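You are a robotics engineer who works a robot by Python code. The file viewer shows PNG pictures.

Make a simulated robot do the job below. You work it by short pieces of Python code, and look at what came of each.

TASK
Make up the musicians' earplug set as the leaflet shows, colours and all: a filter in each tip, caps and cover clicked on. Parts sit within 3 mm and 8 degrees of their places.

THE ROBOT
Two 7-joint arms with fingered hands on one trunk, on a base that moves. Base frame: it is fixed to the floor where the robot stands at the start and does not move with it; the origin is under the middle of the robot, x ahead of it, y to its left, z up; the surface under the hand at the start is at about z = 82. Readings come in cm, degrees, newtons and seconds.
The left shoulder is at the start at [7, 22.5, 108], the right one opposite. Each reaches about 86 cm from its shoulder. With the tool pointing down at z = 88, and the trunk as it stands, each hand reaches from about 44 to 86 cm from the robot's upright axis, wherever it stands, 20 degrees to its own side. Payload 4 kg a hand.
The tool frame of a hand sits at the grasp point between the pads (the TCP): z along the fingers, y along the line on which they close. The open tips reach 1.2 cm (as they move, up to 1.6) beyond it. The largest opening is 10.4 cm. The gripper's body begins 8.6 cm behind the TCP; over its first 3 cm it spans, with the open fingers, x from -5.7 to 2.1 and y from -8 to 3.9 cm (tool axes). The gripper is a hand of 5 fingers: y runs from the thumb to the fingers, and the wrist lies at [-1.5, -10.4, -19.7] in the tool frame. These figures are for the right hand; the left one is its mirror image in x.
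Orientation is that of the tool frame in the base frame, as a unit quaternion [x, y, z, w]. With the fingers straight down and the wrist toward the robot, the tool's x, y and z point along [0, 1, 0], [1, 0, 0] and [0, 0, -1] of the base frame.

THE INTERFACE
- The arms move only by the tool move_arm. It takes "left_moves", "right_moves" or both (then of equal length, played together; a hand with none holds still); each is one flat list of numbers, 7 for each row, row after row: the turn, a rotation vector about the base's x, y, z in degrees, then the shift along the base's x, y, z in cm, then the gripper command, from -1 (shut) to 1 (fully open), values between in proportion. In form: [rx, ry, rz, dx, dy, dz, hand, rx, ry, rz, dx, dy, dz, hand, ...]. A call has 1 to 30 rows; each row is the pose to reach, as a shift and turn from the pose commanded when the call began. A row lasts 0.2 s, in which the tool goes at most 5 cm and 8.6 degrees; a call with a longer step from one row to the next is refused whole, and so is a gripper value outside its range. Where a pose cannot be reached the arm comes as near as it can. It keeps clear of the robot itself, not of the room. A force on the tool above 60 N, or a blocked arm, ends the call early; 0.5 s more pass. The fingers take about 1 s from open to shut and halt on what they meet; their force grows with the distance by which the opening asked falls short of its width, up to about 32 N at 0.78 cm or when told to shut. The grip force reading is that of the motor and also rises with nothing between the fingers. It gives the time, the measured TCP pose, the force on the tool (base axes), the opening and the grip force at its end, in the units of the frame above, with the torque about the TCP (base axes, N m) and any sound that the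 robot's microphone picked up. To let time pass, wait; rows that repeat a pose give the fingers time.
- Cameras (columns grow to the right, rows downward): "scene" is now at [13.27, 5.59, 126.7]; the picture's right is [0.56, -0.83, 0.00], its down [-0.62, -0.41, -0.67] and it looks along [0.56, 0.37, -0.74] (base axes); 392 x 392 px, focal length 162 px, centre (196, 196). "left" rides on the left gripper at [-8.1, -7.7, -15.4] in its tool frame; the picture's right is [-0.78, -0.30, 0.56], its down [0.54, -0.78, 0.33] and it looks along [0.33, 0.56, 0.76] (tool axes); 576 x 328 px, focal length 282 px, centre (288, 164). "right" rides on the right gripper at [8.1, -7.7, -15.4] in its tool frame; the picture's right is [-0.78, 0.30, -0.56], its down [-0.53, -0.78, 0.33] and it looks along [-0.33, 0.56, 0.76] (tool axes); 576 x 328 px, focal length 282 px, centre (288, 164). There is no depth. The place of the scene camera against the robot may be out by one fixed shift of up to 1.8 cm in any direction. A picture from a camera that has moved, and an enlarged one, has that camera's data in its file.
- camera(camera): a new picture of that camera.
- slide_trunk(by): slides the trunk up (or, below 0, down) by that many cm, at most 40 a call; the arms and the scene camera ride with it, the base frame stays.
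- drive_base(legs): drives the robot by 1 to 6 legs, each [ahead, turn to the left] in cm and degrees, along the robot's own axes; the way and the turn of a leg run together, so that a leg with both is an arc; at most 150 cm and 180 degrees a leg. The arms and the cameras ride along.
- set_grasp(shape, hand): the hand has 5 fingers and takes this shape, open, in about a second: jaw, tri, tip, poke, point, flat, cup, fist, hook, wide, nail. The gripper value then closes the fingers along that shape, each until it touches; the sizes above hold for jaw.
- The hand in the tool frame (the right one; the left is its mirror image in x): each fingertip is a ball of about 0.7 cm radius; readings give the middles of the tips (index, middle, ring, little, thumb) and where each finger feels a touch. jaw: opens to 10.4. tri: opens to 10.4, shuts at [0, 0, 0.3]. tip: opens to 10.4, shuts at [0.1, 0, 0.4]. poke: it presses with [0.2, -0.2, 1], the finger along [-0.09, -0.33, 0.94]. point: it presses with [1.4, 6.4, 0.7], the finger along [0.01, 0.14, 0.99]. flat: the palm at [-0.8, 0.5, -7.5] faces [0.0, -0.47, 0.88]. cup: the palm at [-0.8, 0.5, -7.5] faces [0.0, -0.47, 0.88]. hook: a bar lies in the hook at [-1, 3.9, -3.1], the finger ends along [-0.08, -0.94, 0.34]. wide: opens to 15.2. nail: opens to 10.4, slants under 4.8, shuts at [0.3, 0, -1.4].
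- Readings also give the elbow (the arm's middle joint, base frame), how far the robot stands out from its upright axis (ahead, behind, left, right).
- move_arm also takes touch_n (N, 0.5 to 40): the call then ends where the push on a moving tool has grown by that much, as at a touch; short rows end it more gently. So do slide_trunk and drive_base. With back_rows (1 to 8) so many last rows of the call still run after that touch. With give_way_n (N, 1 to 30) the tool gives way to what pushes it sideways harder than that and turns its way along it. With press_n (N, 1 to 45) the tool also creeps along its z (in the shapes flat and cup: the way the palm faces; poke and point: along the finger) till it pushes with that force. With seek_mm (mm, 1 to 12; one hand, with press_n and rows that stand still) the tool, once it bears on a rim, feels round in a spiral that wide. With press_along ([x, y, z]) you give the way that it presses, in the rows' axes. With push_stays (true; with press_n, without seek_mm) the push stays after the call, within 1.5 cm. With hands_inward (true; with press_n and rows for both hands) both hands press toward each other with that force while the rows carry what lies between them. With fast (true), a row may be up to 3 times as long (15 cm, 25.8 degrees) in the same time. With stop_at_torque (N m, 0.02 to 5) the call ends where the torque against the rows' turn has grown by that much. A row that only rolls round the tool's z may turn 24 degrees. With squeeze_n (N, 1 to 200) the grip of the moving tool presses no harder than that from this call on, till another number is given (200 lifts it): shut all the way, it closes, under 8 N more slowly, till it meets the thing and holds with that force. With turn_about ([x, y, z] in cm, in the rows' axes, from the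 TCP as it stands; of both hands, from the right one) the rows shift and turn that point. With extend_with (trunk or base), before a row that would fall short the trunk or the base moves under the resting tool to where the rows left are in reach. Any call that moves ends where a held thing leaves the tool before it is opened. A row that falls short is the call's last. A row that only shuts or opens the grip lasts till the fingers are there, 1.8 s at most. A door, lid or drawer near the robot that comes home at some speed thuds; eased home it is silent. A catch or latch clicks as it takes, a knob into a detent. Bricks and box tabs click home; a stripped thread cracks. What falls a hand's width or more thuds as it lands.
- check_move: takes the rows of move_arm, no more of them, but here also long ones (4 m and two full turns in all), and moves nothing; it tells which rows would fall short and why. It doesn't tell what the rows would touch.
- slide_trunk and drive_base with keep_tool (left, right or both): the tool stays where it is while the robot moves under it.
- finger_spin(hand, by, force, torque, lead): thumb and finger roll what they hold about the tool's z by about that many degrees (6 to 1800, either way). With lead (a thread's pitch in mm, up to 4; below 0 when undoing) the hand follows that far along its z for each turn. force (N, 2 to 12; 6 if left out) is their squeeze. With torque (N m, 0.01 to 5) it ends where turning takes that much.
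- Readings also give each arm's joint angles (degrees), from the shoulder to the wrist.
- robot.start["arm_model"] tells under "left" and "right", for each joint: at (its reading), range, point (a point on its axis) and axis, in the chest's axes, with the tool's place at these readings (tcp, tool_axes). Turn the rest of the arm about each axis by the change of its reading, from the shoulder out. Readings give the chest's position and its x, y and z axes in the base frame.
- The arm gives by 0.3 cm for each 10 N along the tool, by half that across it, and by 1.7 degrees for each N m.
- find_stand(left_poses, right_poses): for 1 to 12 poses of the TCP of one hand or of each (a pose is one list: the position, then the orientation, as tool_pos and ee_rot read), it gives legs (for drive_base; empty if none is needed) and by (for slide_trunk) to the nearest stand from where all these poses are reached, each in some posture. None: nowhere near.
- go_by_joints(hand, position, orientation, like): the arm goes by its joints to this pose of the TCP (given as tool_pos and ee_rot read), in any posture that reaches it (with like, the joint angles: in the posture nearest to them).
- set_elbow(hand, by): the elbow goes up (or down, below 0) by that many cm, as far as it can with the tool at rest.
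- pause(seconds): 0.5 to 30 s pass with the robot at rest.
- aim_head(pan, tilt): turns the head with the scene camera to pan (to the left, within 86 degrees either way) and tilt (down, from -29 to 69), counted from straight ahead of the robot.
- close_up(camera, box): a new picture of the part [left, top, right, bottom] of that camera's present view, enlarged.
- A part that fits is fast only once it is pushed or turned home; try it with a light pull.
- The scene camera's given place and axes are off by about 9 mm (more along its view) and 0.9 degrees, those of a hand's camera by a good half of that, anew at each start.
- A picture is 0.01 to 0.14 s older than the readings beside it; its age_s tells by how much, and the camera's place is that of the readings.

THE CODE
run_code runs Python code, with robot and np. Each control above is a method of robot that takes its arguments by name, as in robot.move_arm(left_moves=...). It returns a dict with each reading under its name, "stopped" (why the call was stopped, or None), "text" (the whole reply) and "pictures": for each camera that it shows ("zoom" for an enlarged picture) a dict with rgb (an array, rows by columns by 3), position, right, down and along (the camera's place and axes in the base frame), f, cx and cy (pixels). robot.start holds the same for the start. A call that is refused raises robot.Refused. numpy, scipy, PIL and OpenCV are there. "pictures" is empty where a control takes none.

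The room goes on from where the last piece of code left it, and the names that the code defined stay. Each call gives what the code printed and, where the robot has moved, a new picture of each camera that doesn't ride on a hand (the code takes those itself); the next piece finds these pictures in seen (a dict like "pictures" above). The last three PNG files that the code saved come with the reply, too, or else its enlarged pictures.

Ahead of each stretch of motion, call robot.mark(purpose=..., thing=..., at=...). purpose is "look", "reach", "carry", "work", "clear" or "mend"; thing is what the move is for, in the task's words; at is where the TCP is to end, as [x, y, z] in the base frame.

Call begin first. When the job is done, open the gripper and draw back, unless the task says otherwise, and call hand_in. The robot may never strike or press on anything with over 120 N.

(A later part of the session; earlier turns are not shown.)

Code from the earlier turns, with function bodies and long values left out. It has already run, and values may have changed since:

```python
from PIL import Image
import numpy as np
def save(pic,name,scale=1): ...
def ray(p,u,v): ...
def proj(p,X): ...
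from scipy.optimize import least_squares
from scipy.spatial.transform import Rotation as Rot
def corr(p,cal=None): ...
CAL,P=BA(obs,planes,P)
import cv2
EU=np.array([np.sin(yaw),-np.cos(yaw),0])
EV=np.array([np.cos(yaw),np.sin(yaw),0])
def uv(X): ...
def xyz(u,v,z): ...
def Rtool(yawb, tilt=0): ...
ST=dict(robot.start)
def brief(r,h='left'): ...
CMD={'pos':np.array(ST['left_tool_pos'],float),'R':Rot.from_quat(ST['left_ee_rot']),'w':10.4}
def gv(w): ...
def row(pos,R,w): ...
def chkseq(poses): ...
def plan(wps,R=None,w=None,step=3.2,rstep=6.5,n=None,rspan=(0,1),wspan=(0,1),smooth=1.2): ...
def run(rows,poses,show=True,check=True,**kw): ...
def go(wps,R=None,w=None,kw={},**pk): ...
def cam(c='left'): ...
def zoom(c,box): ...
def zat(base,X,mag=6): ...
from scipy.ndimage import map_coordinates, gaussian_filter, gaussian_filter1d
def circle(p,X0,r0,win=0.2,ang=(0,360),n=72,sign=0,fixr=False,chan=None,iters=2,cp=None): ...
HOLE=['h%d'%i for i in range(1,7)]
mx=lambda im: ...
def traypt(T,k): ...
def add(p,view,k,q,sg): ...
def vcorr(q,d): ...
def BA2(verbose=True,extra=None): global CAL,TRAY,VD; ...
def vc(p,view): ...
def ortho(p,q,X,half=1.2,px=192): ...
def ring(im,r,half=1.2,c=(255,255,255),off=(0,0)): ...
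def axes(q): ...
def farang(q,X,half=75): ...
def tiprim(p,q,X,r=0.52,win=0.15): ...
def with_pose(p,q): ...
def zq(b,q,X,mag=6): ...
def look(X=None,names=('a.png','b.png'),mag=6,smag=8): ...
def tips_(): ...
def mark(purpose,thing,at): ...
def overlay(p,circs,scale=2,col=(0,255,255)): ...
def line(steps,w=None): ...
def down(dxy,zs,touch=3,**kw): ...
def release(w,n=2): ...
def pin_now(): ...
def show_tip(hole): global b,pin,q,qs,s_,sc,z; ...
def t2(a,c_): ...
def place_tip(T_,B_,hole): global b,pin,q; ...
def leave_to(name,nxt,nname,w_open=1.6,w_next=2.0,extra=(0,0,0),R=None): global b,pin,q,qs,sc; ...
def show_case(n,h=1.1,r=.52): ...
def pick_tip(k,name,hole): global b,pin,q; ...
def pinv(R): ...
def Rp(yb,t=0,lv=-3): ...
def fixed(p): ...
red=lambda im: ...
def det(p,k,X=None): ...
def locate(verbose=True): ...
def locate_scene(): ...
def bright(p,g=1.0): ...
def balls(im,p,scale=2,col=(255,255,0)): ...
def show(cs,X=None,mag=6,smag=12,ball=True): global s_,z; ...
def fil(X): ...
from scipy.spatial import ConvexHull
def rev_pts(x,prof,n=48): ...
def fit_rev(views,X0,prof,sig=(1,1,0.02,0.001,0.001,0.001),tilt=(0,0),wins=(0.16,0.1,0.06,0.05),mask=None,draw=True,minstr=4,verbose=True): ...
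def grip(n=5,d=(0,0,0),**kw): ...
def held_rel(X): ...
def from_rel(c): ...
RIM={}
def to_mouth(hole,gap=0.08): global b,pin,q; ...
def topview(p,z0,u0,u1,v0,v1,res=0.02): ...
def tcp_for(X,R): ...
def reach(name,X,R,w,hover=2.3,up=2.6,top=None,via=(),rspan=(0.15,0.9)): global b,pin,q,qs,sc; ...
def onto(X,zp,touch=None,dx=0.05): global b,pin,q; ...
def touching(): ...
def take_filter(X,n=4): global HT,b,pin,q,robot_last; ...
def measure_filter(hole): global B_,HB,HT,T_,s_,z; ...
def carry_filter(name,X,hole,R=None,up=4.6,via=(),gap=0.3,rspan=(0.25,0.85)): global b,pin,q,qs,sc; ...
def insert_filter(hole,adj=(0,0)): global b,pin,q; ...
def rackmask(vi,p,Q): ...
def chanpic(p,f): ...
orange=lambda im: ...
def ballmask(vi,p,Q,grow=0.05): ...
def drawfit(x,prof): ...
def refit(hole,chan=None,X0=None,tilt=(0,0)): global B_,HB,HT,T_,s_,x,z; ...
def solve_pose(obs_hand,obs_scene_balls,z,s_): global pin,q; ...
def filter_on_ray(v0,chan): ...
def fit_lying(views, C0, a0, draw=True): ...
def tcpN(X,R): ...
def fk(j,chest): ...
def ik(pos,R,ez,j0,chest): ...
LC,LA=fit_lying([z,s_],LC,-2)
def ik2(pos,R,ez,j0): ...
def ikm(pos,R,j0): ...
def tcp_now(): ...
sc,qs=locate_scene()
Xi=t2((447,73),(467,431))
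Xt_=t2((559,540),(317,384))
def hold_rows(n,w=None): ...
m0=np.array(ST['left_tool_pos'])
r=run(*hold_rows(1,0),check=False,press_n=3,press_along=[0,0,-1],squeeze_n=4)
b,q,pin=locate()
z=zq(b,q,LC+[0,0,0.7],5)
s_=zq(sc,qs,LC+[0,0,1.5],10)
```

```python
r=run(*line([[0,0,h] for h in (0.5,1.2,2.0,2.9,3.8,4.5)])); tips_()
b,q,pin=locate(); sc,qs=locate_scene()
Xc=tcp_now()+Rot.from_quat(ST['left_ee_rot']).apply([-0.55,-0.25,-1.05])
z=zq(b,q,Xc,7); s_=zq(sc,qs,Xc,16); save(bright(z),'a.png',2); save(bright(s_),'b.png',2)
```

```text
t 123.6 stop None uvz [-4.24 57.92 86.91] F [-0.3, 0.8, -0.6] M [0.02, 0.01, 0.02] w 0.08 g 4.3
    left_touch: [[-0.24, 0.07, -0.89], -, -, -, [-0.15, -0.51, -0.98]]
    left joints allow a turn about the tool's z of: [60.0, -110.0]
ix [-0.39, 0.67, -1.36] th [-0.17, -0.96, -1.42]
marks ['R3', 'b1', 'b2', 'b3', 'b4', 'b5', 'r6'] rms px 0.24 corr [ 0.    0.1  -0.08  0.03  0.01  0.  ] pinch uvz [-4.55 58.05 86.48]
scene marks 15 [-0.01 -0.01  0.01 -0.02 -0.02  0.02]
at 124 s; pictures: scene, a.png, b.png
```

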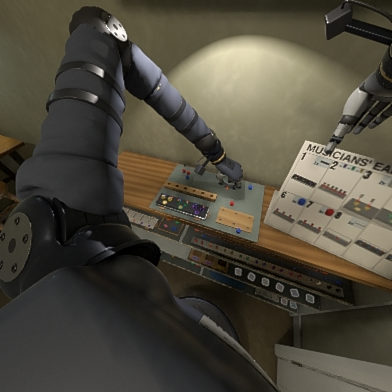

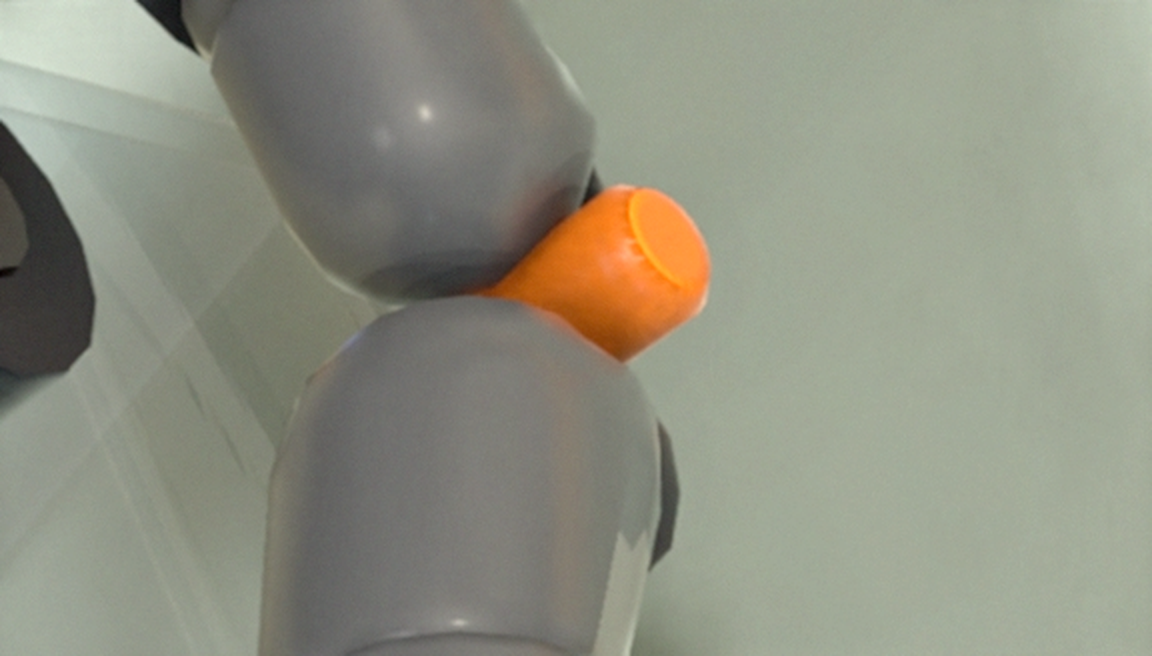

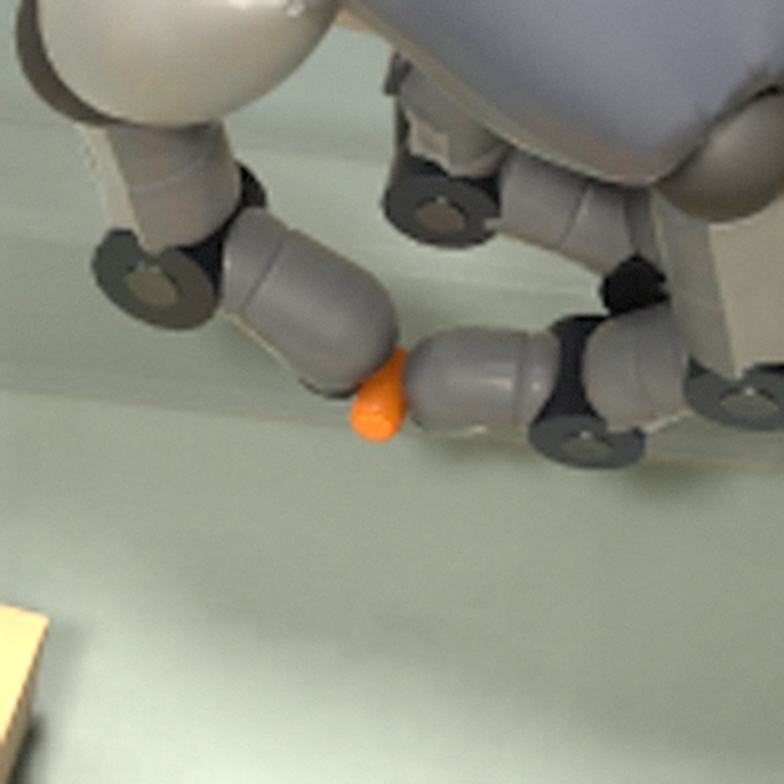

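```python
Rm=Rot.from_quat(ST['left_ee_rot']); tc=tcp_now()
Bt=t2((669,239),(375,424)); print('bottom in tool',Rm.inv().apply(Bt-tc))
PROF=[(0,0.2),(0.03,0.245),(0.16,0.322),(1.11,0.322),(1.2,0.24)]   # from the tapered end
def gpts(B,ax,n=48,prof=PROF):
    e1=np.cross(ax,[0.3,0.2,1.] if abs(ax[2])<0.7 else EV);e1/=np.linalg.norm(e1);e2=np.cross(ax,e1); th=np.linspace(0,2*np.pi,n,endpoint=False); Cc=np.cos(th)[:,None]*e1+np.sin(th)[:,None]*e2
    return np.vstack([B+d*ax+r_*Cc for d,r_ in prof])
def contour(p,chan=orange,thr=140,near=None):
    g=chan(p['rgb'].astype(float)); g=cv2.resize(g,None,fx=2,fy=2,interpolation=cv2.INTER_CUBIC); m_=(g>thr).astype(np.uint8)
    n_,lab,st,cen=cv2.connectedComponentsWithStats(m_); k=1+np.argmax(st[1:,4]) if near is None else 1+np.argmin(np.linalg.norm(cen[1:]/2-proj(p,near),axis=1)+1e3*(st[1:,4]<200))
    return (cv2.findContours((lab==k).astype(np.uint8),cv2.RETR_EXTERNAL,cv2.CHAIN_APPROX_NONE)[0][0][:,0]+0.5)/2
def sdist(U,E):
    h=ConvexHull(U).equations; return (E@h[:,:2].T+h[:,2]).max(1)
Eh=contour(z); Es=contour(s_)
Eh=Eh[(Eh[:,0]*2>612)&(Eh[:,1]*2<355)][::3]; Es=Es[(Es[:,1]*2>402)|((Es[:,1]*2<353)&(Es[:,0]*2>397))][::2]
def un(y): 
    ax=Rm.apply([1,y[3],y[4]]); return tc+Rm.apply(y[:3]),ax/np.linalg.norm(ax)
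fe=np.array([(637,190),(631,215),(645,250),(672,281),(692,288),(709,268),(700,235),(680,207),(655,189)])/2
def f(y):
    B,ax=un(y); W=gpts(B,ax)
    return np.r_[sdist(proj(z,W),Eh)/1.0,sdist(proj(s_,W),Es)/1.0,sdist(proj(z,W[48:96]),fe)/0.7]
sol=least_squares(f,np.r_[Rm.inv().apply(Bt-tc),0,0.1],loss='soft_l1'); y=sol.x; print(y[:3],np.degrees(np.arctan(y[3:])),np.sqrt(np.mean(sol.fun**2)))
B,ax=un(y)
for p,n in ((z,'a.png'),(s_,'b.png')):
    im=overlay(bright(p),[]); U=proj(p,gpts(B,ax)); cv2.polylines(im,[np.round(U[ConvexHull(U).vertices]*16).astype(np.int32),np.round(U[48:96]*16).astype(np.int32)],True,(0,255,255),1,cv2.LINE_AA,3); Image.fromarray(im).save(n)
```

```text
[-4.78 56.7  87.79] [0.02, 0.02]
bottom in tool [-1.14 -0.31 -1.12]
[-1.19 -0.31 -1.1 ] [0.11 3.62] 0.4852217169274554
at 124 s; pictures: a.png, b.png
```

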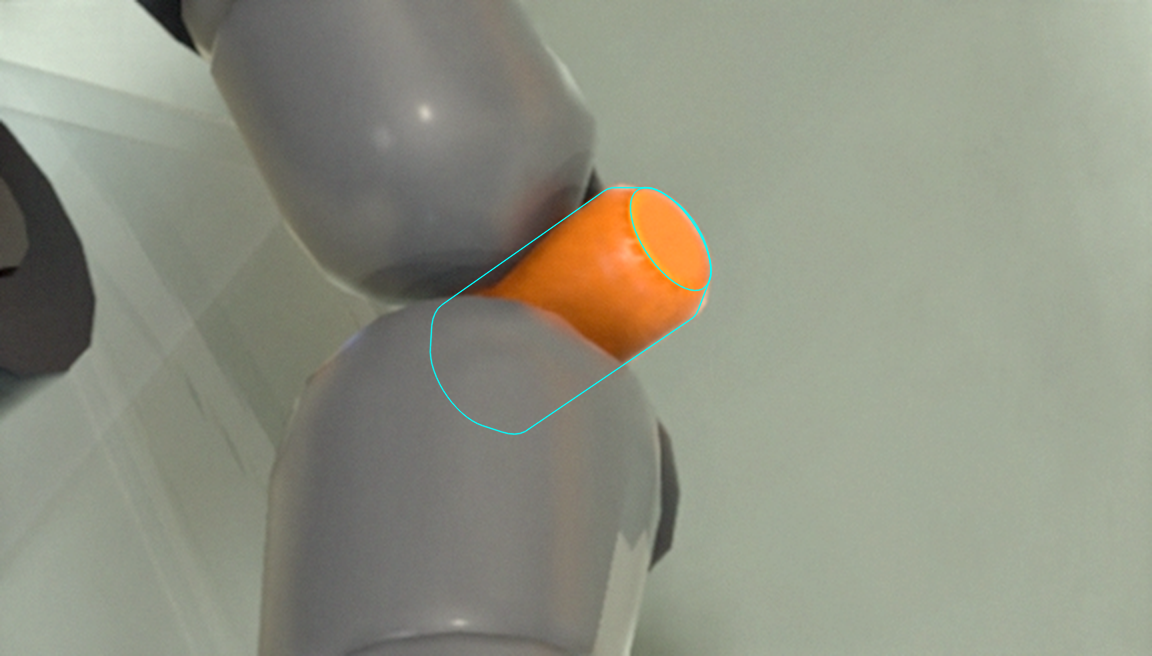

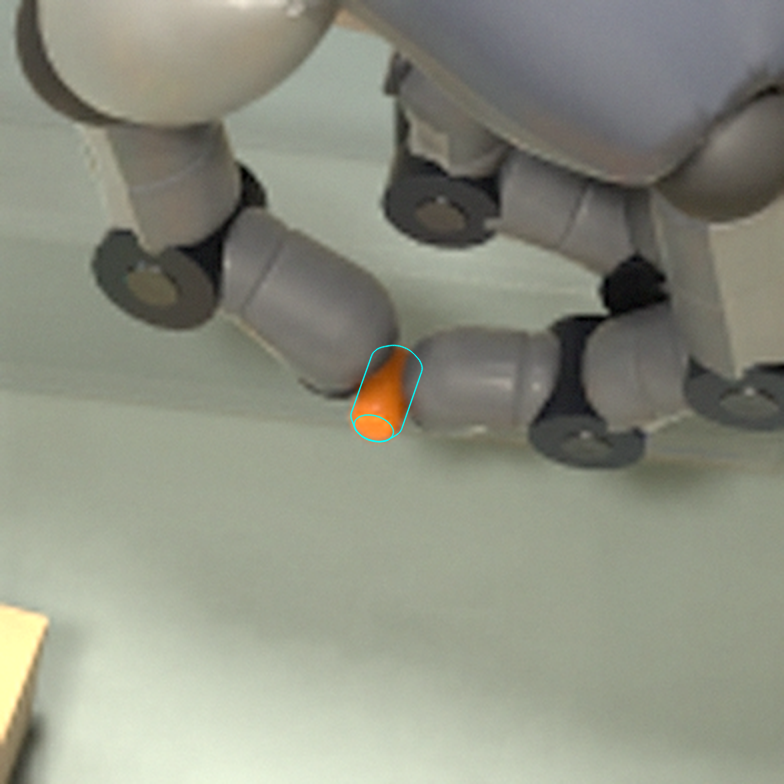

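```python
FB=np.array([-1.17,-0.31,-1.11]); FAX=np.array([1,0.0,0.063]); FAX/=np.linalg.norm(FAX)
FB_C=axes(q).T@(tc+Rm.apply(FB)-q['position']); FAX_C=axes(q).T@Rm.apply(FAX)
CAMT=Rm.inv().apply(q['position']-tc); CAMA=Rm.inv().as_matrix()@axes(q)
def Rlev(yb,t,roll): return Rtool(yb,t)*Rot.from_rotvec([0,0,np.radians(roll)])
RH=Rlev(-78,81,-4); print('y axis',uv(RH.apply([0,1,0])),'filter axis',uv(RH.apply(FAX)))
tH=RIM['h4']+[0,0,0.7]-RH.apply(FB)
A_=RH.as_matrix()@CAMA; qq={'position':tH+RH.apply(CAMT),'right':A_[:,0],'down':A_[:,1],'along':A_[:,2],'f':282.5,'cx':288,'cy':164}
print('camera',uv(qq['position'])); print({k:proj(qq,RIM[k]).round(0).tolist() for k in HOLE})
off=CMD['pos']-tc; c=CMD['pos'].copy()
rows,poses=plan([c+xyz(-3,-2,2.5),tH+off+xyz(0,1.2,2.6),tH+off],R=RH,step=3,smooth=1.2,rspan=(0.05,0.92),rstep=6.0)
print(len(poses),robot.check_move(left_moves=rows)['text'])
for p_,R_,_ in poses[::2]: print(uv(p_+R_.apply(FB)),'cam',uv(p_+R_.apply([-8.1,-7.7,-15.4])))
```

```text
y axis [0.97 0.22 0.07] filter axis [-0.11  0.2   0.97]
camera [-22.01  30.27  81.66]
{'h1': [356.0, 383.0], 'h2': [332.0, 315.0], 'h3': [307.0, 244.0], 'h4': [288.0, 192.0], 'h5': [269.0, 139.0], 'h6': [256.0, 101.0]}
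19 every row is in reach
left fingertips at the last pose, as now bent (base frame): [[35.9, 32.5, 87.8], [32.0, 31.2, 89.6], [31.5, 31.2, 91.4], [31.1, 31.1, 92.6], [34.9, 33.7, 87.9]]
[-5.08 56.47 88.15] cam [-12.63  47.75 101.34]
[-6.15 55.67 88.95] cam [-13.49  45.83 101.44]
[-7.59 54.53 89.84] cam [-14.51  42.68 100.72]
[-9.49 52.95 89.97] cam [-15.86  39.08  98.58]
[-11.59  51.22  89.91] cam [-17.32  35.71  95.69]
[-13.72  49.54  89.85] cam [-18.78  32.97  92.46]
[-15.77  47.99  89.8 ] cam [-20.18  31.05  89.26]
[-17.44  46.71  89.59] cam [-21.32  29.96  86.24]
[-17.77  45.93  88.18] cam [-21.33  29.55  83.08]
[-17.77  45.41  87.05] cam [-21.33  29.03  81.95]
at 124 s; pictures: scene
```

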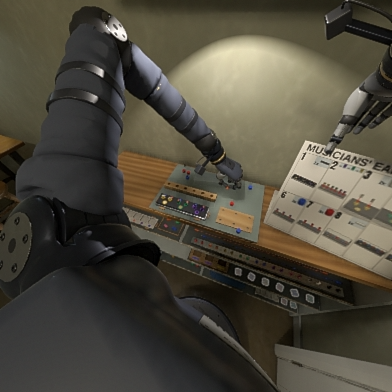

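```python
RH=Rlev(-78,82.5,-3.5); tH=RIM['h4']+[0,0,0.7]-RH.apply(FB)
off=xyz(0.07,-0.08,0.05)+0*off
mark('mend','dropped orange filter',tH)
r=go([c+xyz(-3,-2,2.5),tH+off+xyz(0,1.2,2.6),tH+off],R=RH,step=3,smooth=1.2,rspan=(0.05,0.92),rstep=6.0); tips_(); print(r['left_joint angles'],uv(r['left_elbow']))
b=cam(); q=corr(b); save(b,'c.png',2)
z=zq(b,q,RIM['h4']+[0,0,0.5],6); 
Image.fromarray(overlay(bright(z),[(RIM['h4'],0.5),(from_rel(FB_C),0.24,axes(q)@FAX_C)])).save('a.png')
sc,qs=locate_scene(); s_=zq(sc,qs,RIM['h4']+[0,0,0.5],8); save(bright(s_),'b.png',2)
```

```text
t 127.9 stop None uvz [-17.96  46.34  88.04] F [1.0, -0.3, 0.2] M [-0.01, -0.03, 0.02] w 0.07 g 2.5
    left_touch: [[0.0, -0.02, -0.94], -, -, -, [-0.14, -0.57, -0.91]]
    left joints allow a turn about the tool's z of: [20.0, -200.0]
ix [-0.33, 0.5, -1.36] th [-0.18, -1.11, -1.59]
[-41.4, 77.0, -27.1, 136.2, -78.1, -63.6, 40.2] [-49.48  22.81 109.  ]
scene marks 14 [-0.   -0.01  0.01 -0.02 -0.03  0.02]
at 128 s; pictures: scene, c.png, a.png, b.png
```

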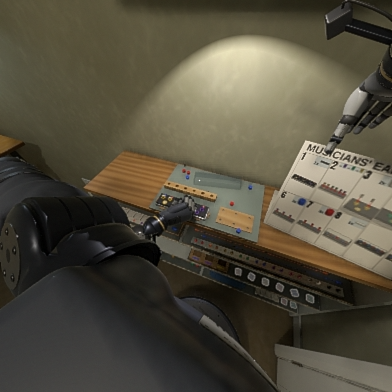

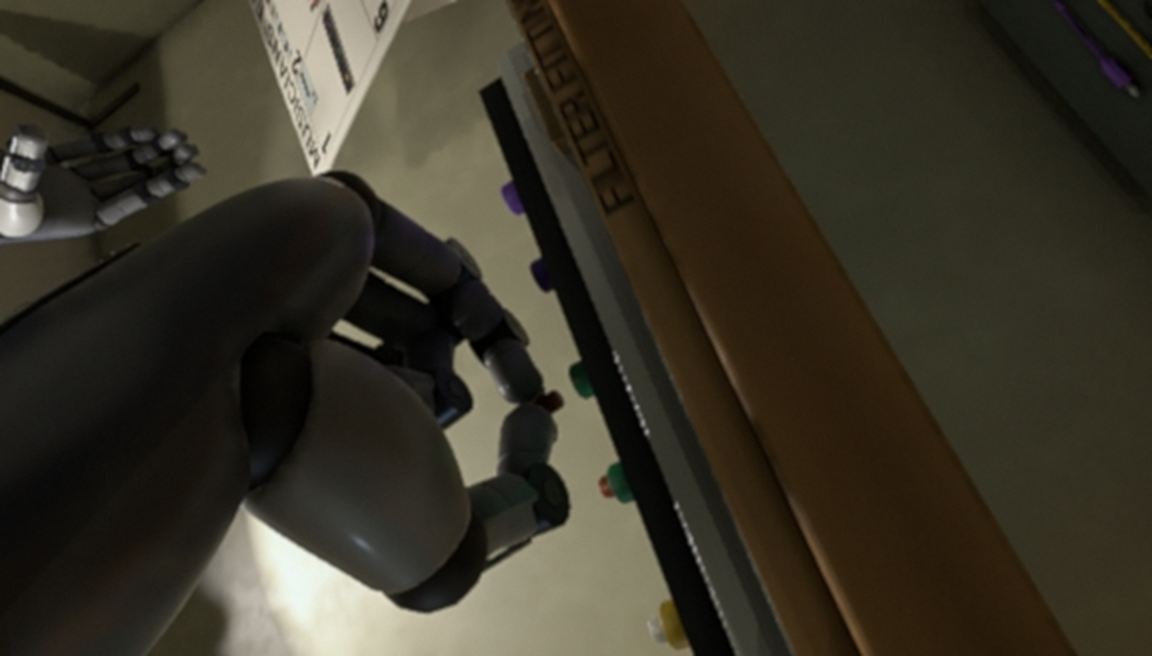

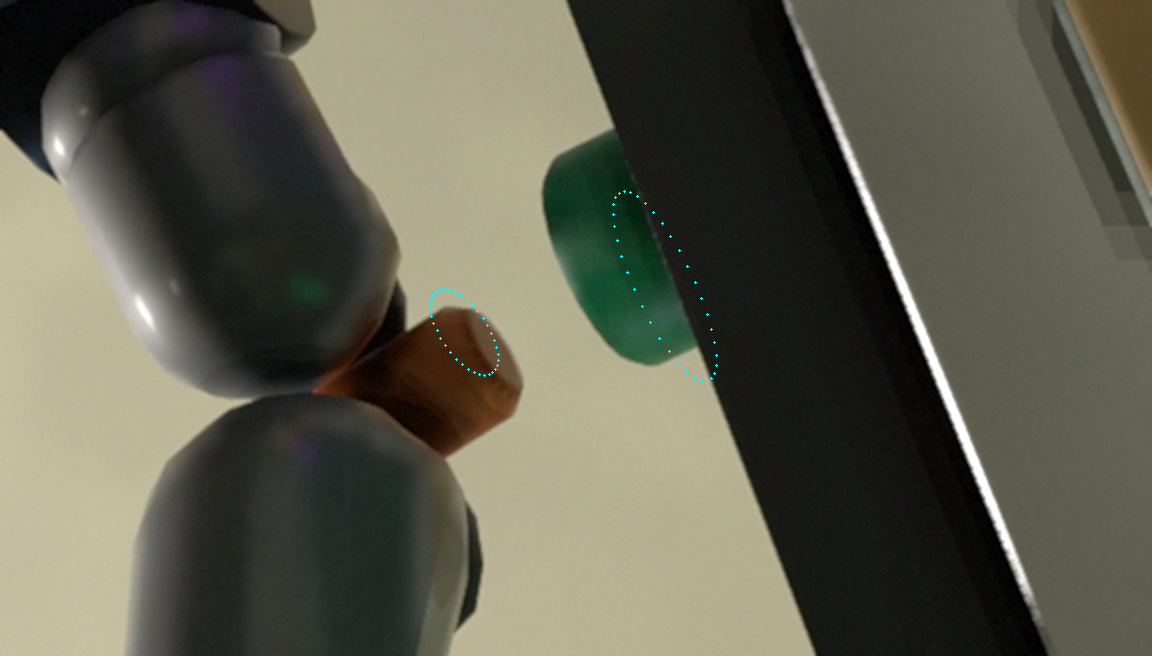

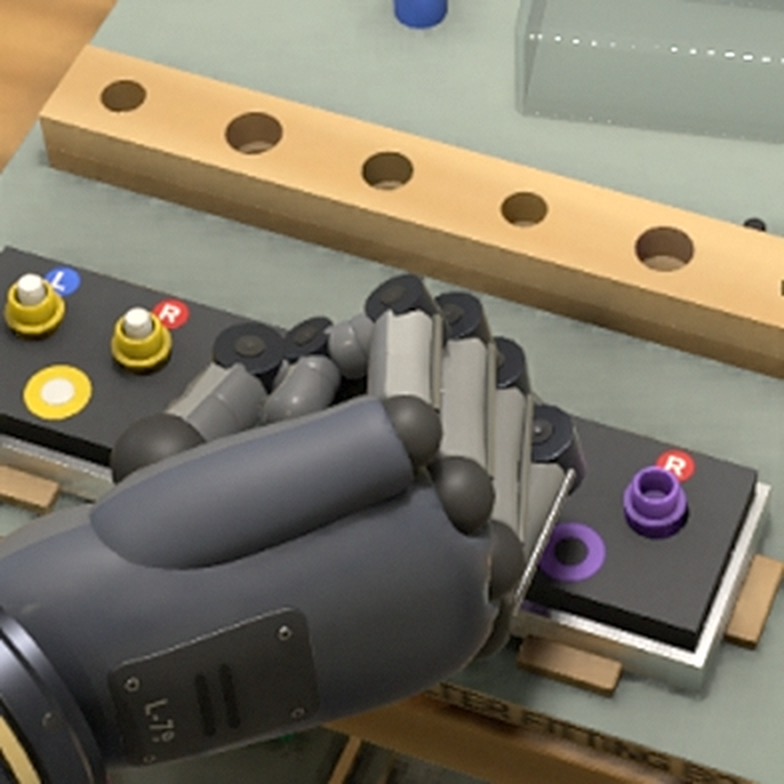

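```python
def wall_edge(p,X,rad):
    im=cv2.resize(p['rgb'],None,fx=2,fy=2,interpolation=cv2.INTER_CUBIC).astype(np.float32)
    return im
def stem_pts(k,rt,rl,n=48):
    th=np.linspace(0,2*np.pi,n,endpoint=False); Cc=np.cos(th)[:,None]*EU+np.sin(th)[:,None]*EV; base=np.array([*P[k][:2],83.5]); ax=(RIM[k]-base)/np.linalg.norm(RIM[k]-base)
    return np.vstack([RIM[k]-d*ax+r_*Cc for d,r_ in ((0,rt-0.02),(0.03,rt),(0.3,rl),(1.2,rl))])
def edges_for(p,W,win,zmin):
    im=gaussian_filter(p['rgb'].astype(np.float32),(0.7,0.7,0)); U=proj(p,W); h=ConvexHull(U).vertices; i0=h;i1=np.roll(h,-1)
    Ls=np.linalg.norm(U[i1]-U[i0],axis=1); cs=np.r_[0,np.cumsum(Ls)]; t=np.linspace(0,cs[-1],150,endpoint=False); j=np.searchsorted(cs,t,side='right')-1; fr=((t-cs[j])/Ls[j])[:,None]
    Q=U[i0[j]]*(1-fr)+U[i1[j]]*fr; Z=(W[i0[j]]*(1-fr)+W[i1[j]]*fr)[:,2]; T=(U[i1[j]]-U[i0[j]])/Ls[j][:,None]; N=np.stack([T[:,1],-T[:,0]],1)
    ss=np.linspace(-win,win,61); G=Q[:,None]+N[:,None]*ss[None,:,None]-0.5
    V=np.stack([map_coordinates(im[...,c],[G[...,1],G[...,0]],order=1,mode='nearest') for c in range(3)],-1)
    g=np.gradient(V.sum(2),axis=1); i=g.argmax(1); outc=V[np.arange(150),np.minimum(i+int(4/(ss[1]-ss[0]))+1,60)]
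    ok=(Z>zmin)&(i>1)&(i<59)&(g.max(1)/(ss[1]-ss[0])>10)&(outc[:,2]>0.55*outc[:,0])&(Q[:,0]>2)&(Q[:,0]<574)&(Q[:,1]>2)&(Q[:,1]<326)
    return (Q+N*ss[i][:,None])[ok]
def locate_level(x0):
    b=cam(); q0=corr(b); ks=['h2','h3','h4','h5','h6']; x=np.r_[x0,0.5,0.52]; ZZ={}
    for k in ks:
        u,v=proj(vcorr(q0,x[:6]),RIM[k]); u=np.clip(u,48,528); v=np.clip(v,27.4,300.6); ZZ[k]=corr(zoom('left',[u-48,v-27.33,u+48,v+27.33]))
    for win in (22,12,6,5):
        E={k:edges_for(vcorr(ZZ[k],x[:6]),stem_pts(k,*x[6:]),win,86.02) for k in ks}
        def f(y): return np.r_[np.concatenate([sdist(proj(vcorr(ZZ[k],y[:6]),stem_pts(k,*y[6:])),E[k])/2.0 for k in ks if len(E[k])]),y[:3]/0.3,y[3:6]/0.12,(y[6:]-[0.5,0.52])/0.03]
        sol=least_squares(f,x,loss='cauchy',f_scale=max(0.7,win/8)); x=sol.x
    print('corr uvz',uv(x[:3]),'rot',x[3:6],'radii',x[6:],{k:len(E[k]) for k in ks})
    tiles=[]
    for k in ks:
        p=vcorr(ZZ[k],x[:6]); im=overlay(bright(p),[],1); U=proj(p,stem_pts(k,*x[6:])); cv2.polylines(im,[np.round(U[ConvexHull(U).vertices]*8).astype(np.int32)],True,(0,255,255),1,cv2.LINE_AA,3)
        for u,v in E[k]: cv2.circle(im,(int(u),int(v)),1,(255,0,255),-1)
        tiles.append(im[:,170:420])
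    Image.fromarray(np.hstack(tiles)).save('c.png')
    q=vcorr(q0,x[:6]); return b,q,x[:6]
o_,d_=ray(z,618/2,258/2); dist=np.linalg.norm(RIM['h4']-o_); x0=np.r_[RIM['h4']-(o_+d_*dist),0,0,0]; print(uv(x0[:3]))
b,q,xl=locate_level(x0)
```

```text
[-0.2   0.1  -0.14]
corr uvz [-0.12  0.22 -0.21] rot [ 0.04 -0.    0.21] radii [0.54 0.56] {'h2': 48, 'h3': 44, 'h4': 53, 'h5': 53, 'h6': 53}
at 128 s; pictures: c.png
```

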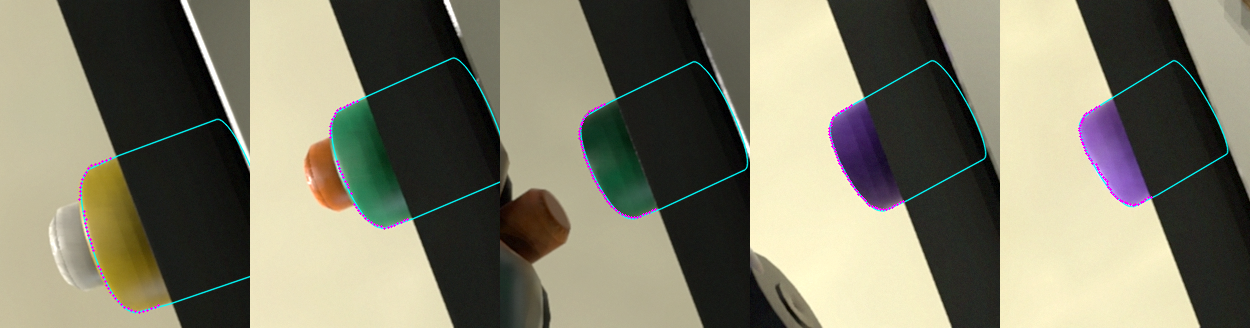

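```python
def fit_held(y0):
    global z
    At=axes(q)@CAMA.T; tcq=q['position']-At@CAMT
    z=zq(b,q,tcq+At@np.array(y0[:3]),6)
    u,v=proj(q,tcq+At@np.array(y0[:3])); z=with_pose(zoom('left',[u-48,v-27.33,u+48,v+27.33]),q)
    def un(y):
        ax=At@np.array([1,y[3],y[4]]); return tcq+At@y[:3],ax/np.linalg.norm(ax)
    y=np.array(y0,float)
    for win in (18,10,5,4):
        B,ax=un(y); W=gpts(B,ax); W2=W.copy()
        E=edges_for(z,W,win,-1e9)
        keep=((np.array([ (lambda o,d:((o+d*np.linalg.norm(B-o))-B)@ax)(*ray(z,u,v)) for u,v in E]))<0.55); E=E[keep]
        f=lambda yy:np.r_[sdist(proj(z,gpts(*un(yy))),E)/1.0,(yy[2]-FB[2])/0.01,(yy[3]-0)/0.06,(yy[4]-0.063)/0.06]
        y=least_squares(f,y,loss='soft_l1').x
    B,ax=un(y); im=overlay(bright(z),[(RIM['h4'],0.52),(RIM['h4'],0.42)]); U=proj(z,gpts(B,ax))
    cv2.polylines(im,[np.round(U[ConvexHull(U).vertices]*16).astype(np.int32),np.round(U[48:96]*16).astype(np.int32)],True,(0,255,255),1,cv2.LINE_AA,3)
    for u,v in E*2: cv2.circle(im,(int(u),int(v)),1,(255,0,255),-1)
    Image.fromarray(im).save('a.png')
    print('tool',y[:3],np.degrees(y[3:]),'bottom',uv(B),'axis',uv(ax),'to bore',uv(RIM['h4']-B)); return y,B,ax
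yf,Bf,axf=fit_held([-1.27,-0.5,-1.11,0,0.06])
```

```text
tool [-1.31 -0.5  -1.11] [-2.32 -9.95] bottom [-18.04  45.26  86.87] axis [-0.09 -0.06  0.99] to bore [ 0.21  0.11 -0.59]
at 128 s; pictures: a.png
```

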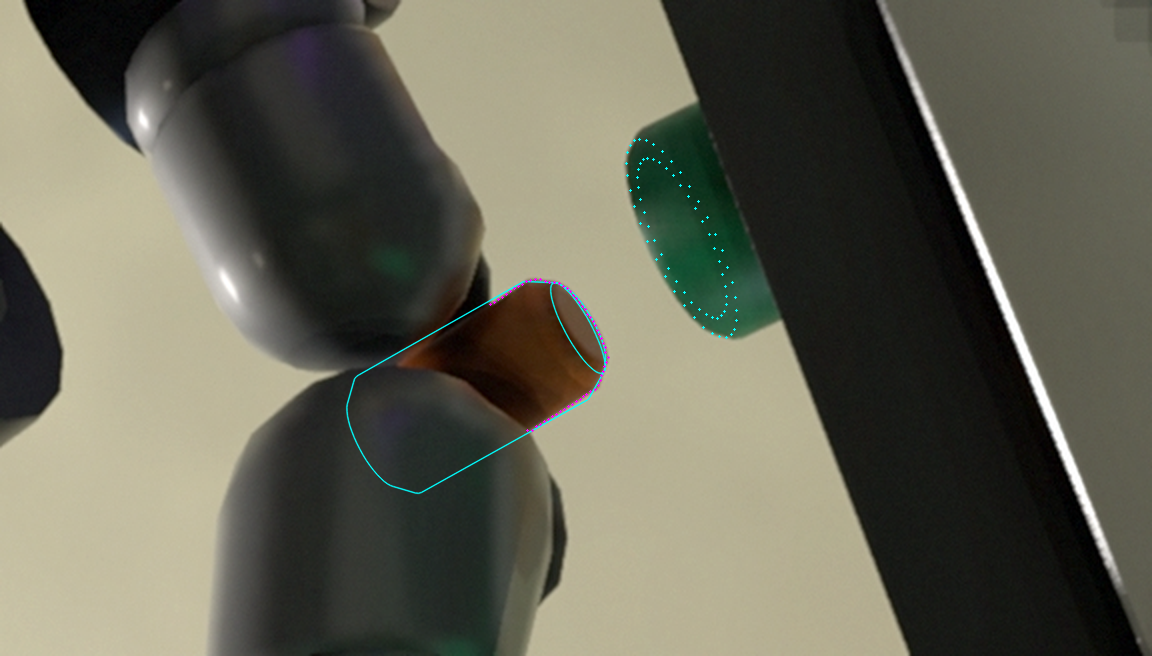

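```python
def fit_held(y0,face=None):
    global z
    At=axes(q)@CAMA.T; tcq=q['position']-At@CAMT
    u,v=proj(q,tcq+At@np.array(y0[:3])); z=with_pose(zoom('left',[u-48,v-27.33,u+48,v+27.33]),q)
    def un(y):
        ax=At@np.array([1,y[3],y[4]]); return tcq+At@y[:3],ax/np.linalg.norm(ax)
    y=np.array(y0,float)
    for win in (18,10,5,4):
        B,ax=un(y); W=gpts(B,ax); E=edges_for(z,W,win,-1e9)
        keep=((np.array([ (lambda o,d:((o+d*np.linalg.norm(B-o))-B)@ax)(*ray(z,u,v)) for u,v in E]))<0.55); E=E[keep]
        f=lambda yy:np.r_[sdist(proj(z,gpts(*un(yy))),E)/1.0,(yy[2]+yy[4]*(-0.28-yy[0])+1.055)/0.005,(yy[3]-0)/0.1,(yy[4]-y0[4])/0.1]
        y=least_squares(f,y,loss='soft_l1').x
    B,ax=un(y); im=overlay(bright(z),[(RIM['h4'],0.52),(RIM['h4'],0.42)]); U=proj(z,gpts(B,ax))
    cv2.polylines(im,[np.round(U[ConvexHull(U).vertices]*16).astype(np.int32)],True,(0,255,255),1,cv2.LINE_AA,3)
    for u,v in U[48:96:3]*2: cv2.circle(im,(int(u),int(v)),1,(255,255,0),-1)
    Image.fromarray(im).save('a.png')
    print('tool',y[:3],np.degrees(y[3:]),'bottom',uv(B),'axis',uv(ax),'to bore',uv(RIM['h4']-B)); return y,B,ax
yf,Bf,axf=fit_held([-1.2,-0.38,-0.88,0,-0.17])
zz=with_pose(zoom('left',[proj(q,Bf)[0]-24,proj(q,Bf)[1]-13.67,proj(q,Bf)[0]+24,proj(q,Bf)[1]+13.67]),q)
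im=np.clip(zz['rgb'].astype(float)*3.0,0,255).astype(np.uint8); im=cv2.resize(im,None,fx=2,fy=2,interpolation=cv2.INTER_CUBIC)
for u,v in proj(zz,gpts(Bf,axf))[48:96:2]*2: cv2.circle(im,(int(u),int(v)),1,(0,255,255),-1)
Image.fromarray(im).save('b.png')
```

```text
tool [-1.18 -0.33 -0.82] [ -6.77 -14.95] bottom [-17.94  45.59  86.97] axis [-0.14 -0.16  0.98] to bore [ 0.11 -0.22 -0.69]
at 128 s; pictures: a.png, b.png
```

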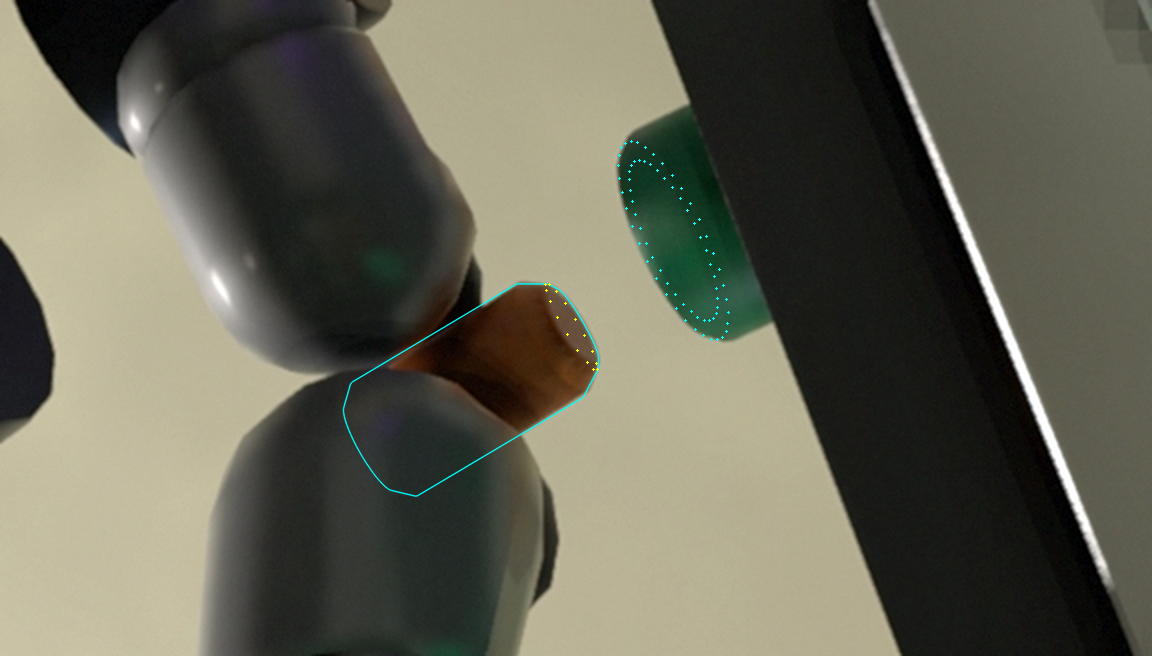

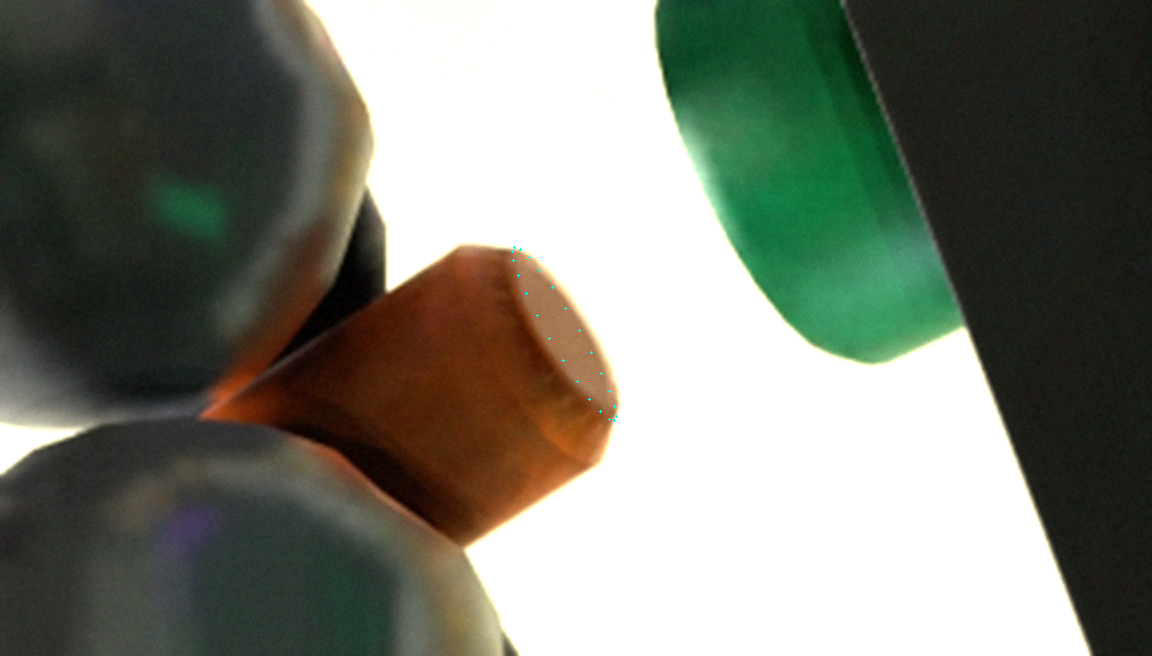

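```python
PROF[:]=[(0,0.225),(0.005,0.235),(0.15,0.322),(1.11,0.322),(1.2,0.24)]
def fit_face(zz,face,side,y0):
    At=axes(q)@CAMA.T; tcq=q['position']-At@CAMT
    def un(y):
        ax=At@np.array([1,y[3],y[4]]); return tcq+At@y[:3],ax/np.linalg.norm(ax)
    face=np.array(face)/2; side=np.array(side)/2
    f=lambda yy:np.r_[sdist(proj(zz,gpts(*un(yy))[48:96]),face)/1.0,sdist(proj(zz,gpts(*un(yy))),side)/1.0,(yy[2]+yy[4]*(-0.28-yy[0])+1.055)/0.005]
    sol=least_squares(f,y0,loss='soft_l1'); y=sol.x; B,ax=un(y)
    im=np.clip(zz['rgb'].astype(float)*3.0,0,255).astype(np.uint8); im=cv2.resize(im,None,fx=2,fy=2,interpolation=cv2.INTER_CUBIC); U=proj(zz,gpts(B,ax))
    for u,v in U[48:96:2]*2: cv2.circle(im,(int(u),int(v)),1,(0,255,255),-1)
    cv2.polylines(im,[np.round(U[ConvexHull(U).vertices]*16).astype(np.int32)],True,(0,200,255),1,cv2.LINE_AA,3); Image.fromarray(im).save('b.png')
    print('tool',y[:3],np.degrees(y[3:]),'bottom',uv(B),'axis',uv(ax),'to bore',uv(RIM['h4']-B),'rms',np.sqrt(np.mean(sol.fun**2))); return y,B,ax
yf,Bf,axf=fit_face(zz,[(513,252),(512,285),(524,320),(547,358),(579,395),(605,414),(618,400),(607,355),(584,313),(556,275),(530,253)],[(467,546),(530,505),(597,464),(460,246),(390,290),(300,341)],yf)
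```

```text
tool [-1.21 -0.39 -0.94] [-3.5  -7.08] bottom [-17.98  45.46  86.95] axis [-0.12 -0.02  0.99] to bore [ 0.14 -0.09 -0.67] rms 0.9880989878361308
at 128 s; pictures: b.png
```

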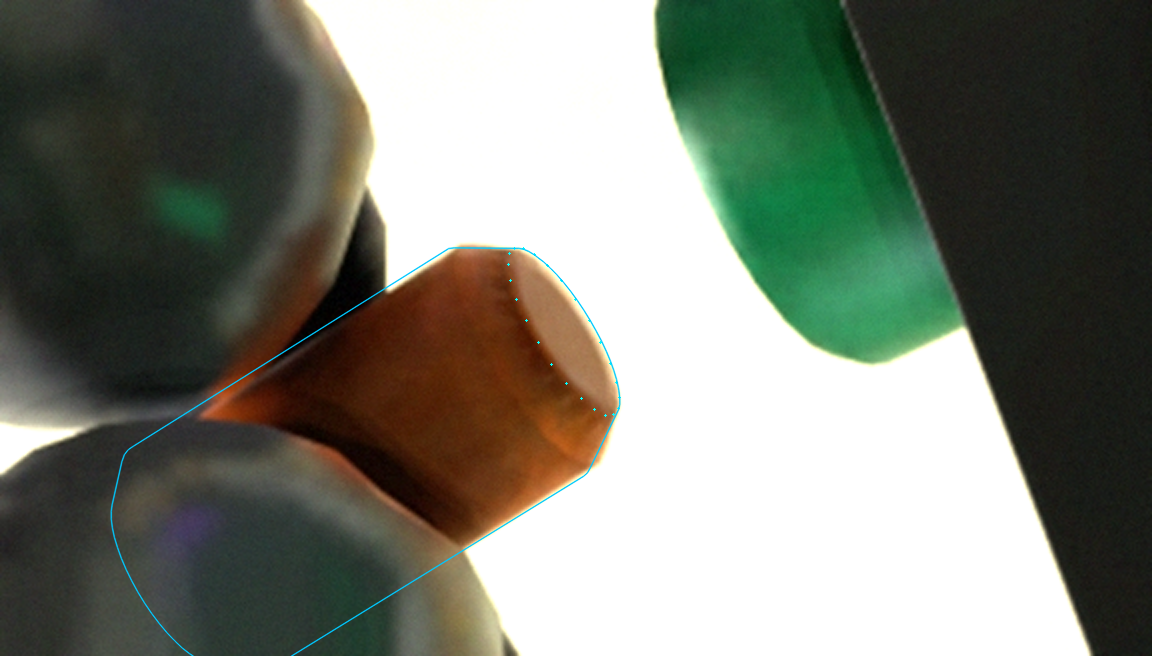

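```python
d=RIM['h4']+[0,0,0.1]-Bf+xyz(0,-0.02,0)
r=run(*line([d*[.8,.8,.4],d])); tips_()
b,q,xl=locate_level(xl)
y2,B2,ax2=fit_held(list(yf))
At=axes(q)@CAMA.T; Bp=q['position']+At@(yf[:3]-CAMT); print('if unmoved, to bore',uv(RIM['h4']-Bp))
u,v=proj(q,Bp); zz=with_pose(zoom('left',[u-24,v-13.67,u+24,v+13.67]),q)
im=np.clip(zz['rgb'].astype(float)*2.5,0,255).astype(np.uint8); im=cv2.resize(im,None,fx=2,fy=2,interpolation=cv2.INTER_CUBIC)
axp=At@np.array([1,yf[3],yf[4]]); axp/=np.linalg.norm(axp)
for u,v in proj(zz,gpts(Bp,axp))[48:96:2]*2: cv2.circle(im,(int(u),int(v)),1,(0,255,255),-1)
Image.fromarray(im).save('b.png')
```

```text
t 128.7 stop None uvz [-17.75  46.3   87.25] F [0.4, 0.7, -0.4] M [-0.03, 0.0, 0.03] w 0.07 g 2.5
    left_touch: [[0.0, -0.08, -0.97], -, -, -, [-0.13, -0.58, -0.92]]
    left joints allow a turn about the tool's z of: [30.0, -190.0]
ix [-0.33, 0.5, -1.36] th [-0.18, -1.11, -1.59]
corr uvz [-0.12  0.19 -0.2 ] rot [0.15 0.01 0.17] radii [0.55 0.57] {'h2': 31, 'h3': 40, 'h4': 36, 'h5': 49, 'h6': 48}
tool [-1.27 -0.26 -0.61] [ -5.48 -25.9 ] bottom [-17.8   45.74  86.24] axis [-0.07 -0.31  0.95] to bore [-0.04 -0.37  0.04]
if unmoved, to bore [ 0.02 -0.03 -0.05]
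at 129 s; pictures: scene, c.png, a.png, b.png
```

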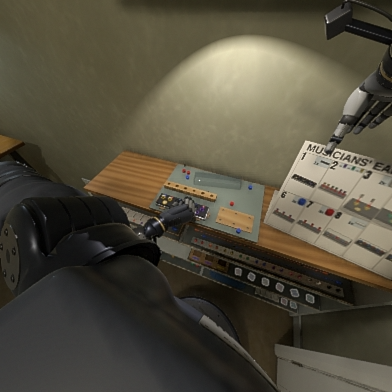

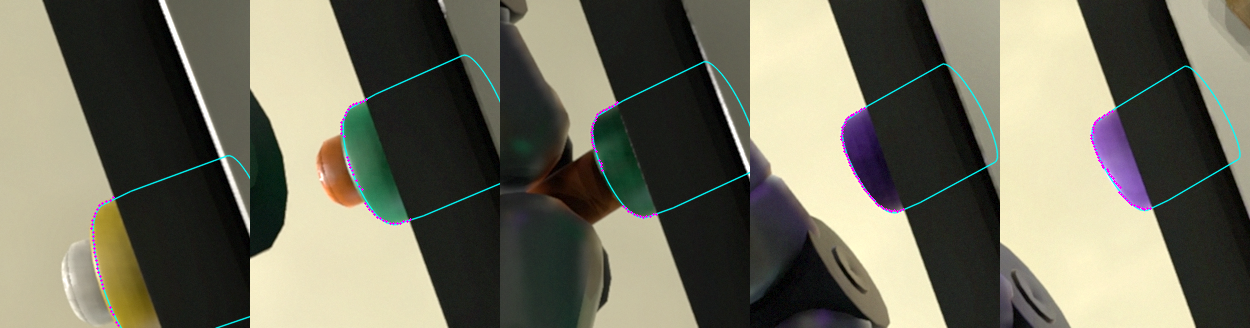

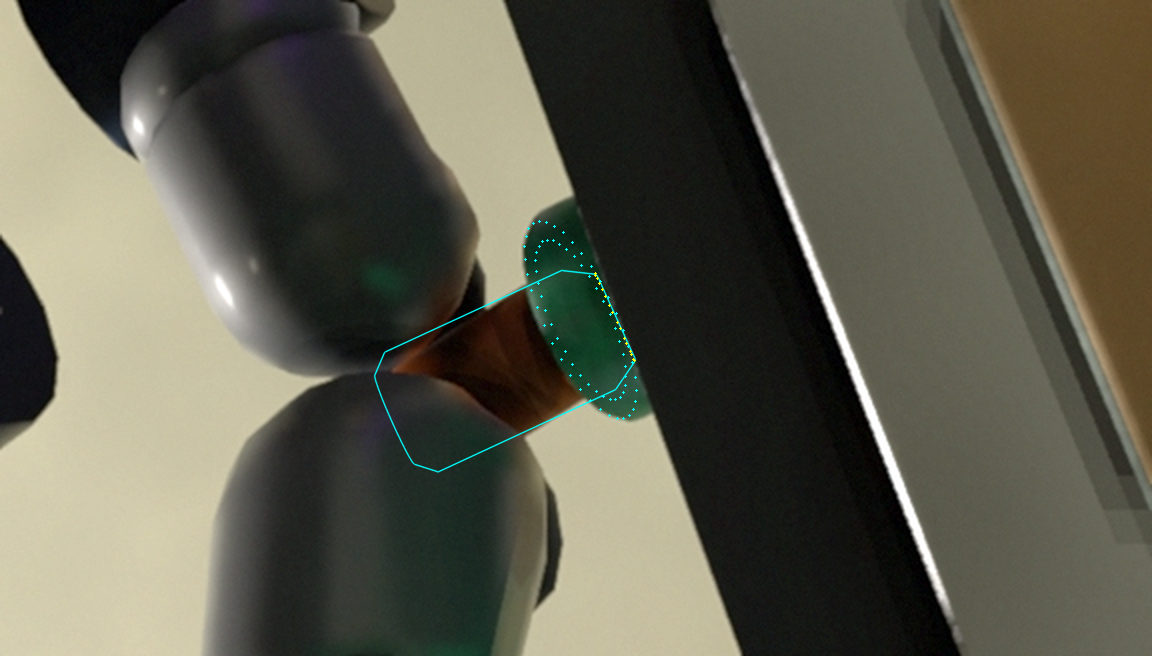

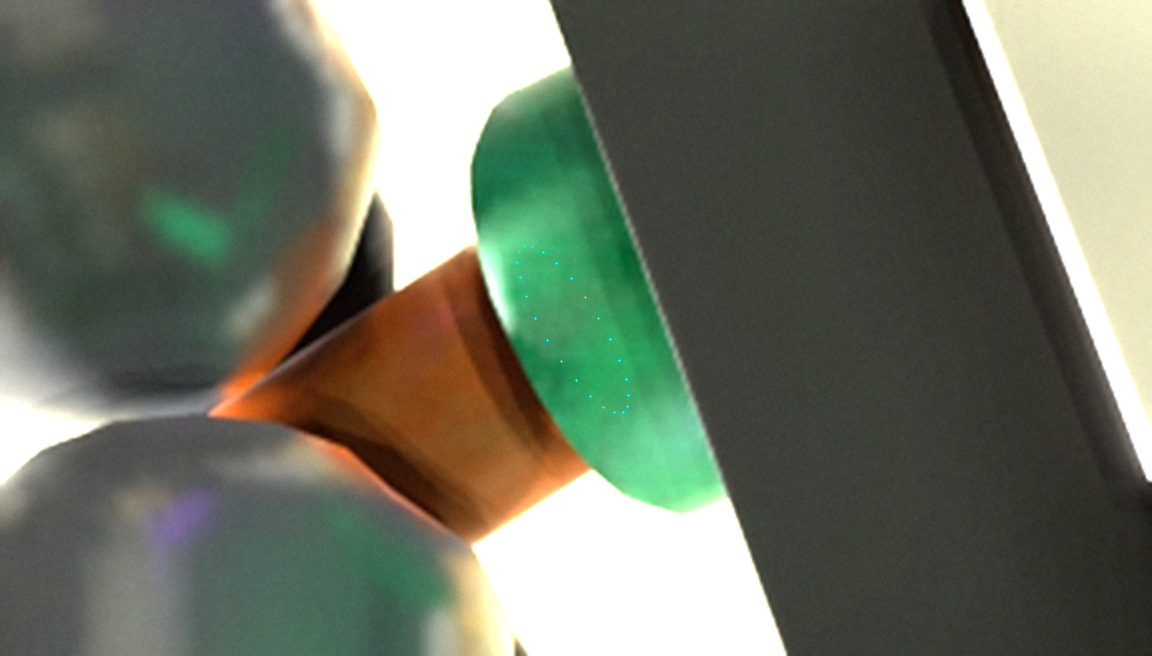

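```python
r=down(xyz(0.05,-0.03,0),[0.12,0.25,0.36,0.44],touch=2.0)
b,q,xl=locate_level(xl)
At=axes(q)@CAMA.T; Bp=q['position']+At@(yf[:3]-CAMT); print('if unmoved, to bore',uv(RIM['h4']-Bp))
u,v=proj(q,Bp); zz=with_pose(zoom('left',[u-36,v-20.5,u+36,v+20.5]),q)
im=np.clip(zz['rgb'].astype(float)*2.0,0,255).astype(np.uint8); im=cv2.resize(im,None,fx=2,fy=2,interpolation=cv2.INTER_CUBIC)
axp=At@np.array([1,yf[3],yf[4]]); axp/=np.linalg.norm(axp); U=proj(zz,gpts(Bp,axp))
cv2.polylines(im,[np.round(U[ConvexHull(U).vertices]*16).astype(np.int32)],True,(0,200,255),1,cv2.LINE_AA,3)
Image.fromarray(im).save('b.png')
```

```text
t 129.8 stop None uvz [-17.62  46.28  87.06] F [0.3, 0.0, 0.9] M [-0.02, 0.03, 0.0] w 0.1 g 3.1
    left_touch: [[-0.2, -0.02, -0.88], -, -, -, [-0.14, -0.65, -0.8]]
    left joints allow a turn about the tool's z of: [30.0, -190.0]
moved uvz [ 0.13 -0.02 -0.19]
ix [-0.33, 0.5, -1.36] th [-0.29, -1.07, -1.5]
corr uvz [-0.24  0.27 -0.12] rot [0.19 0.02 0.02] radii [0.55 0.57] {'h2': 24, 'h3': 32, 'h4': 29, 'h5': 46, 'h6': 46}
if unmoved, to bore [-0.06  0.    0.31]
at 130 s; pictures: scene, c.png, b.png
```

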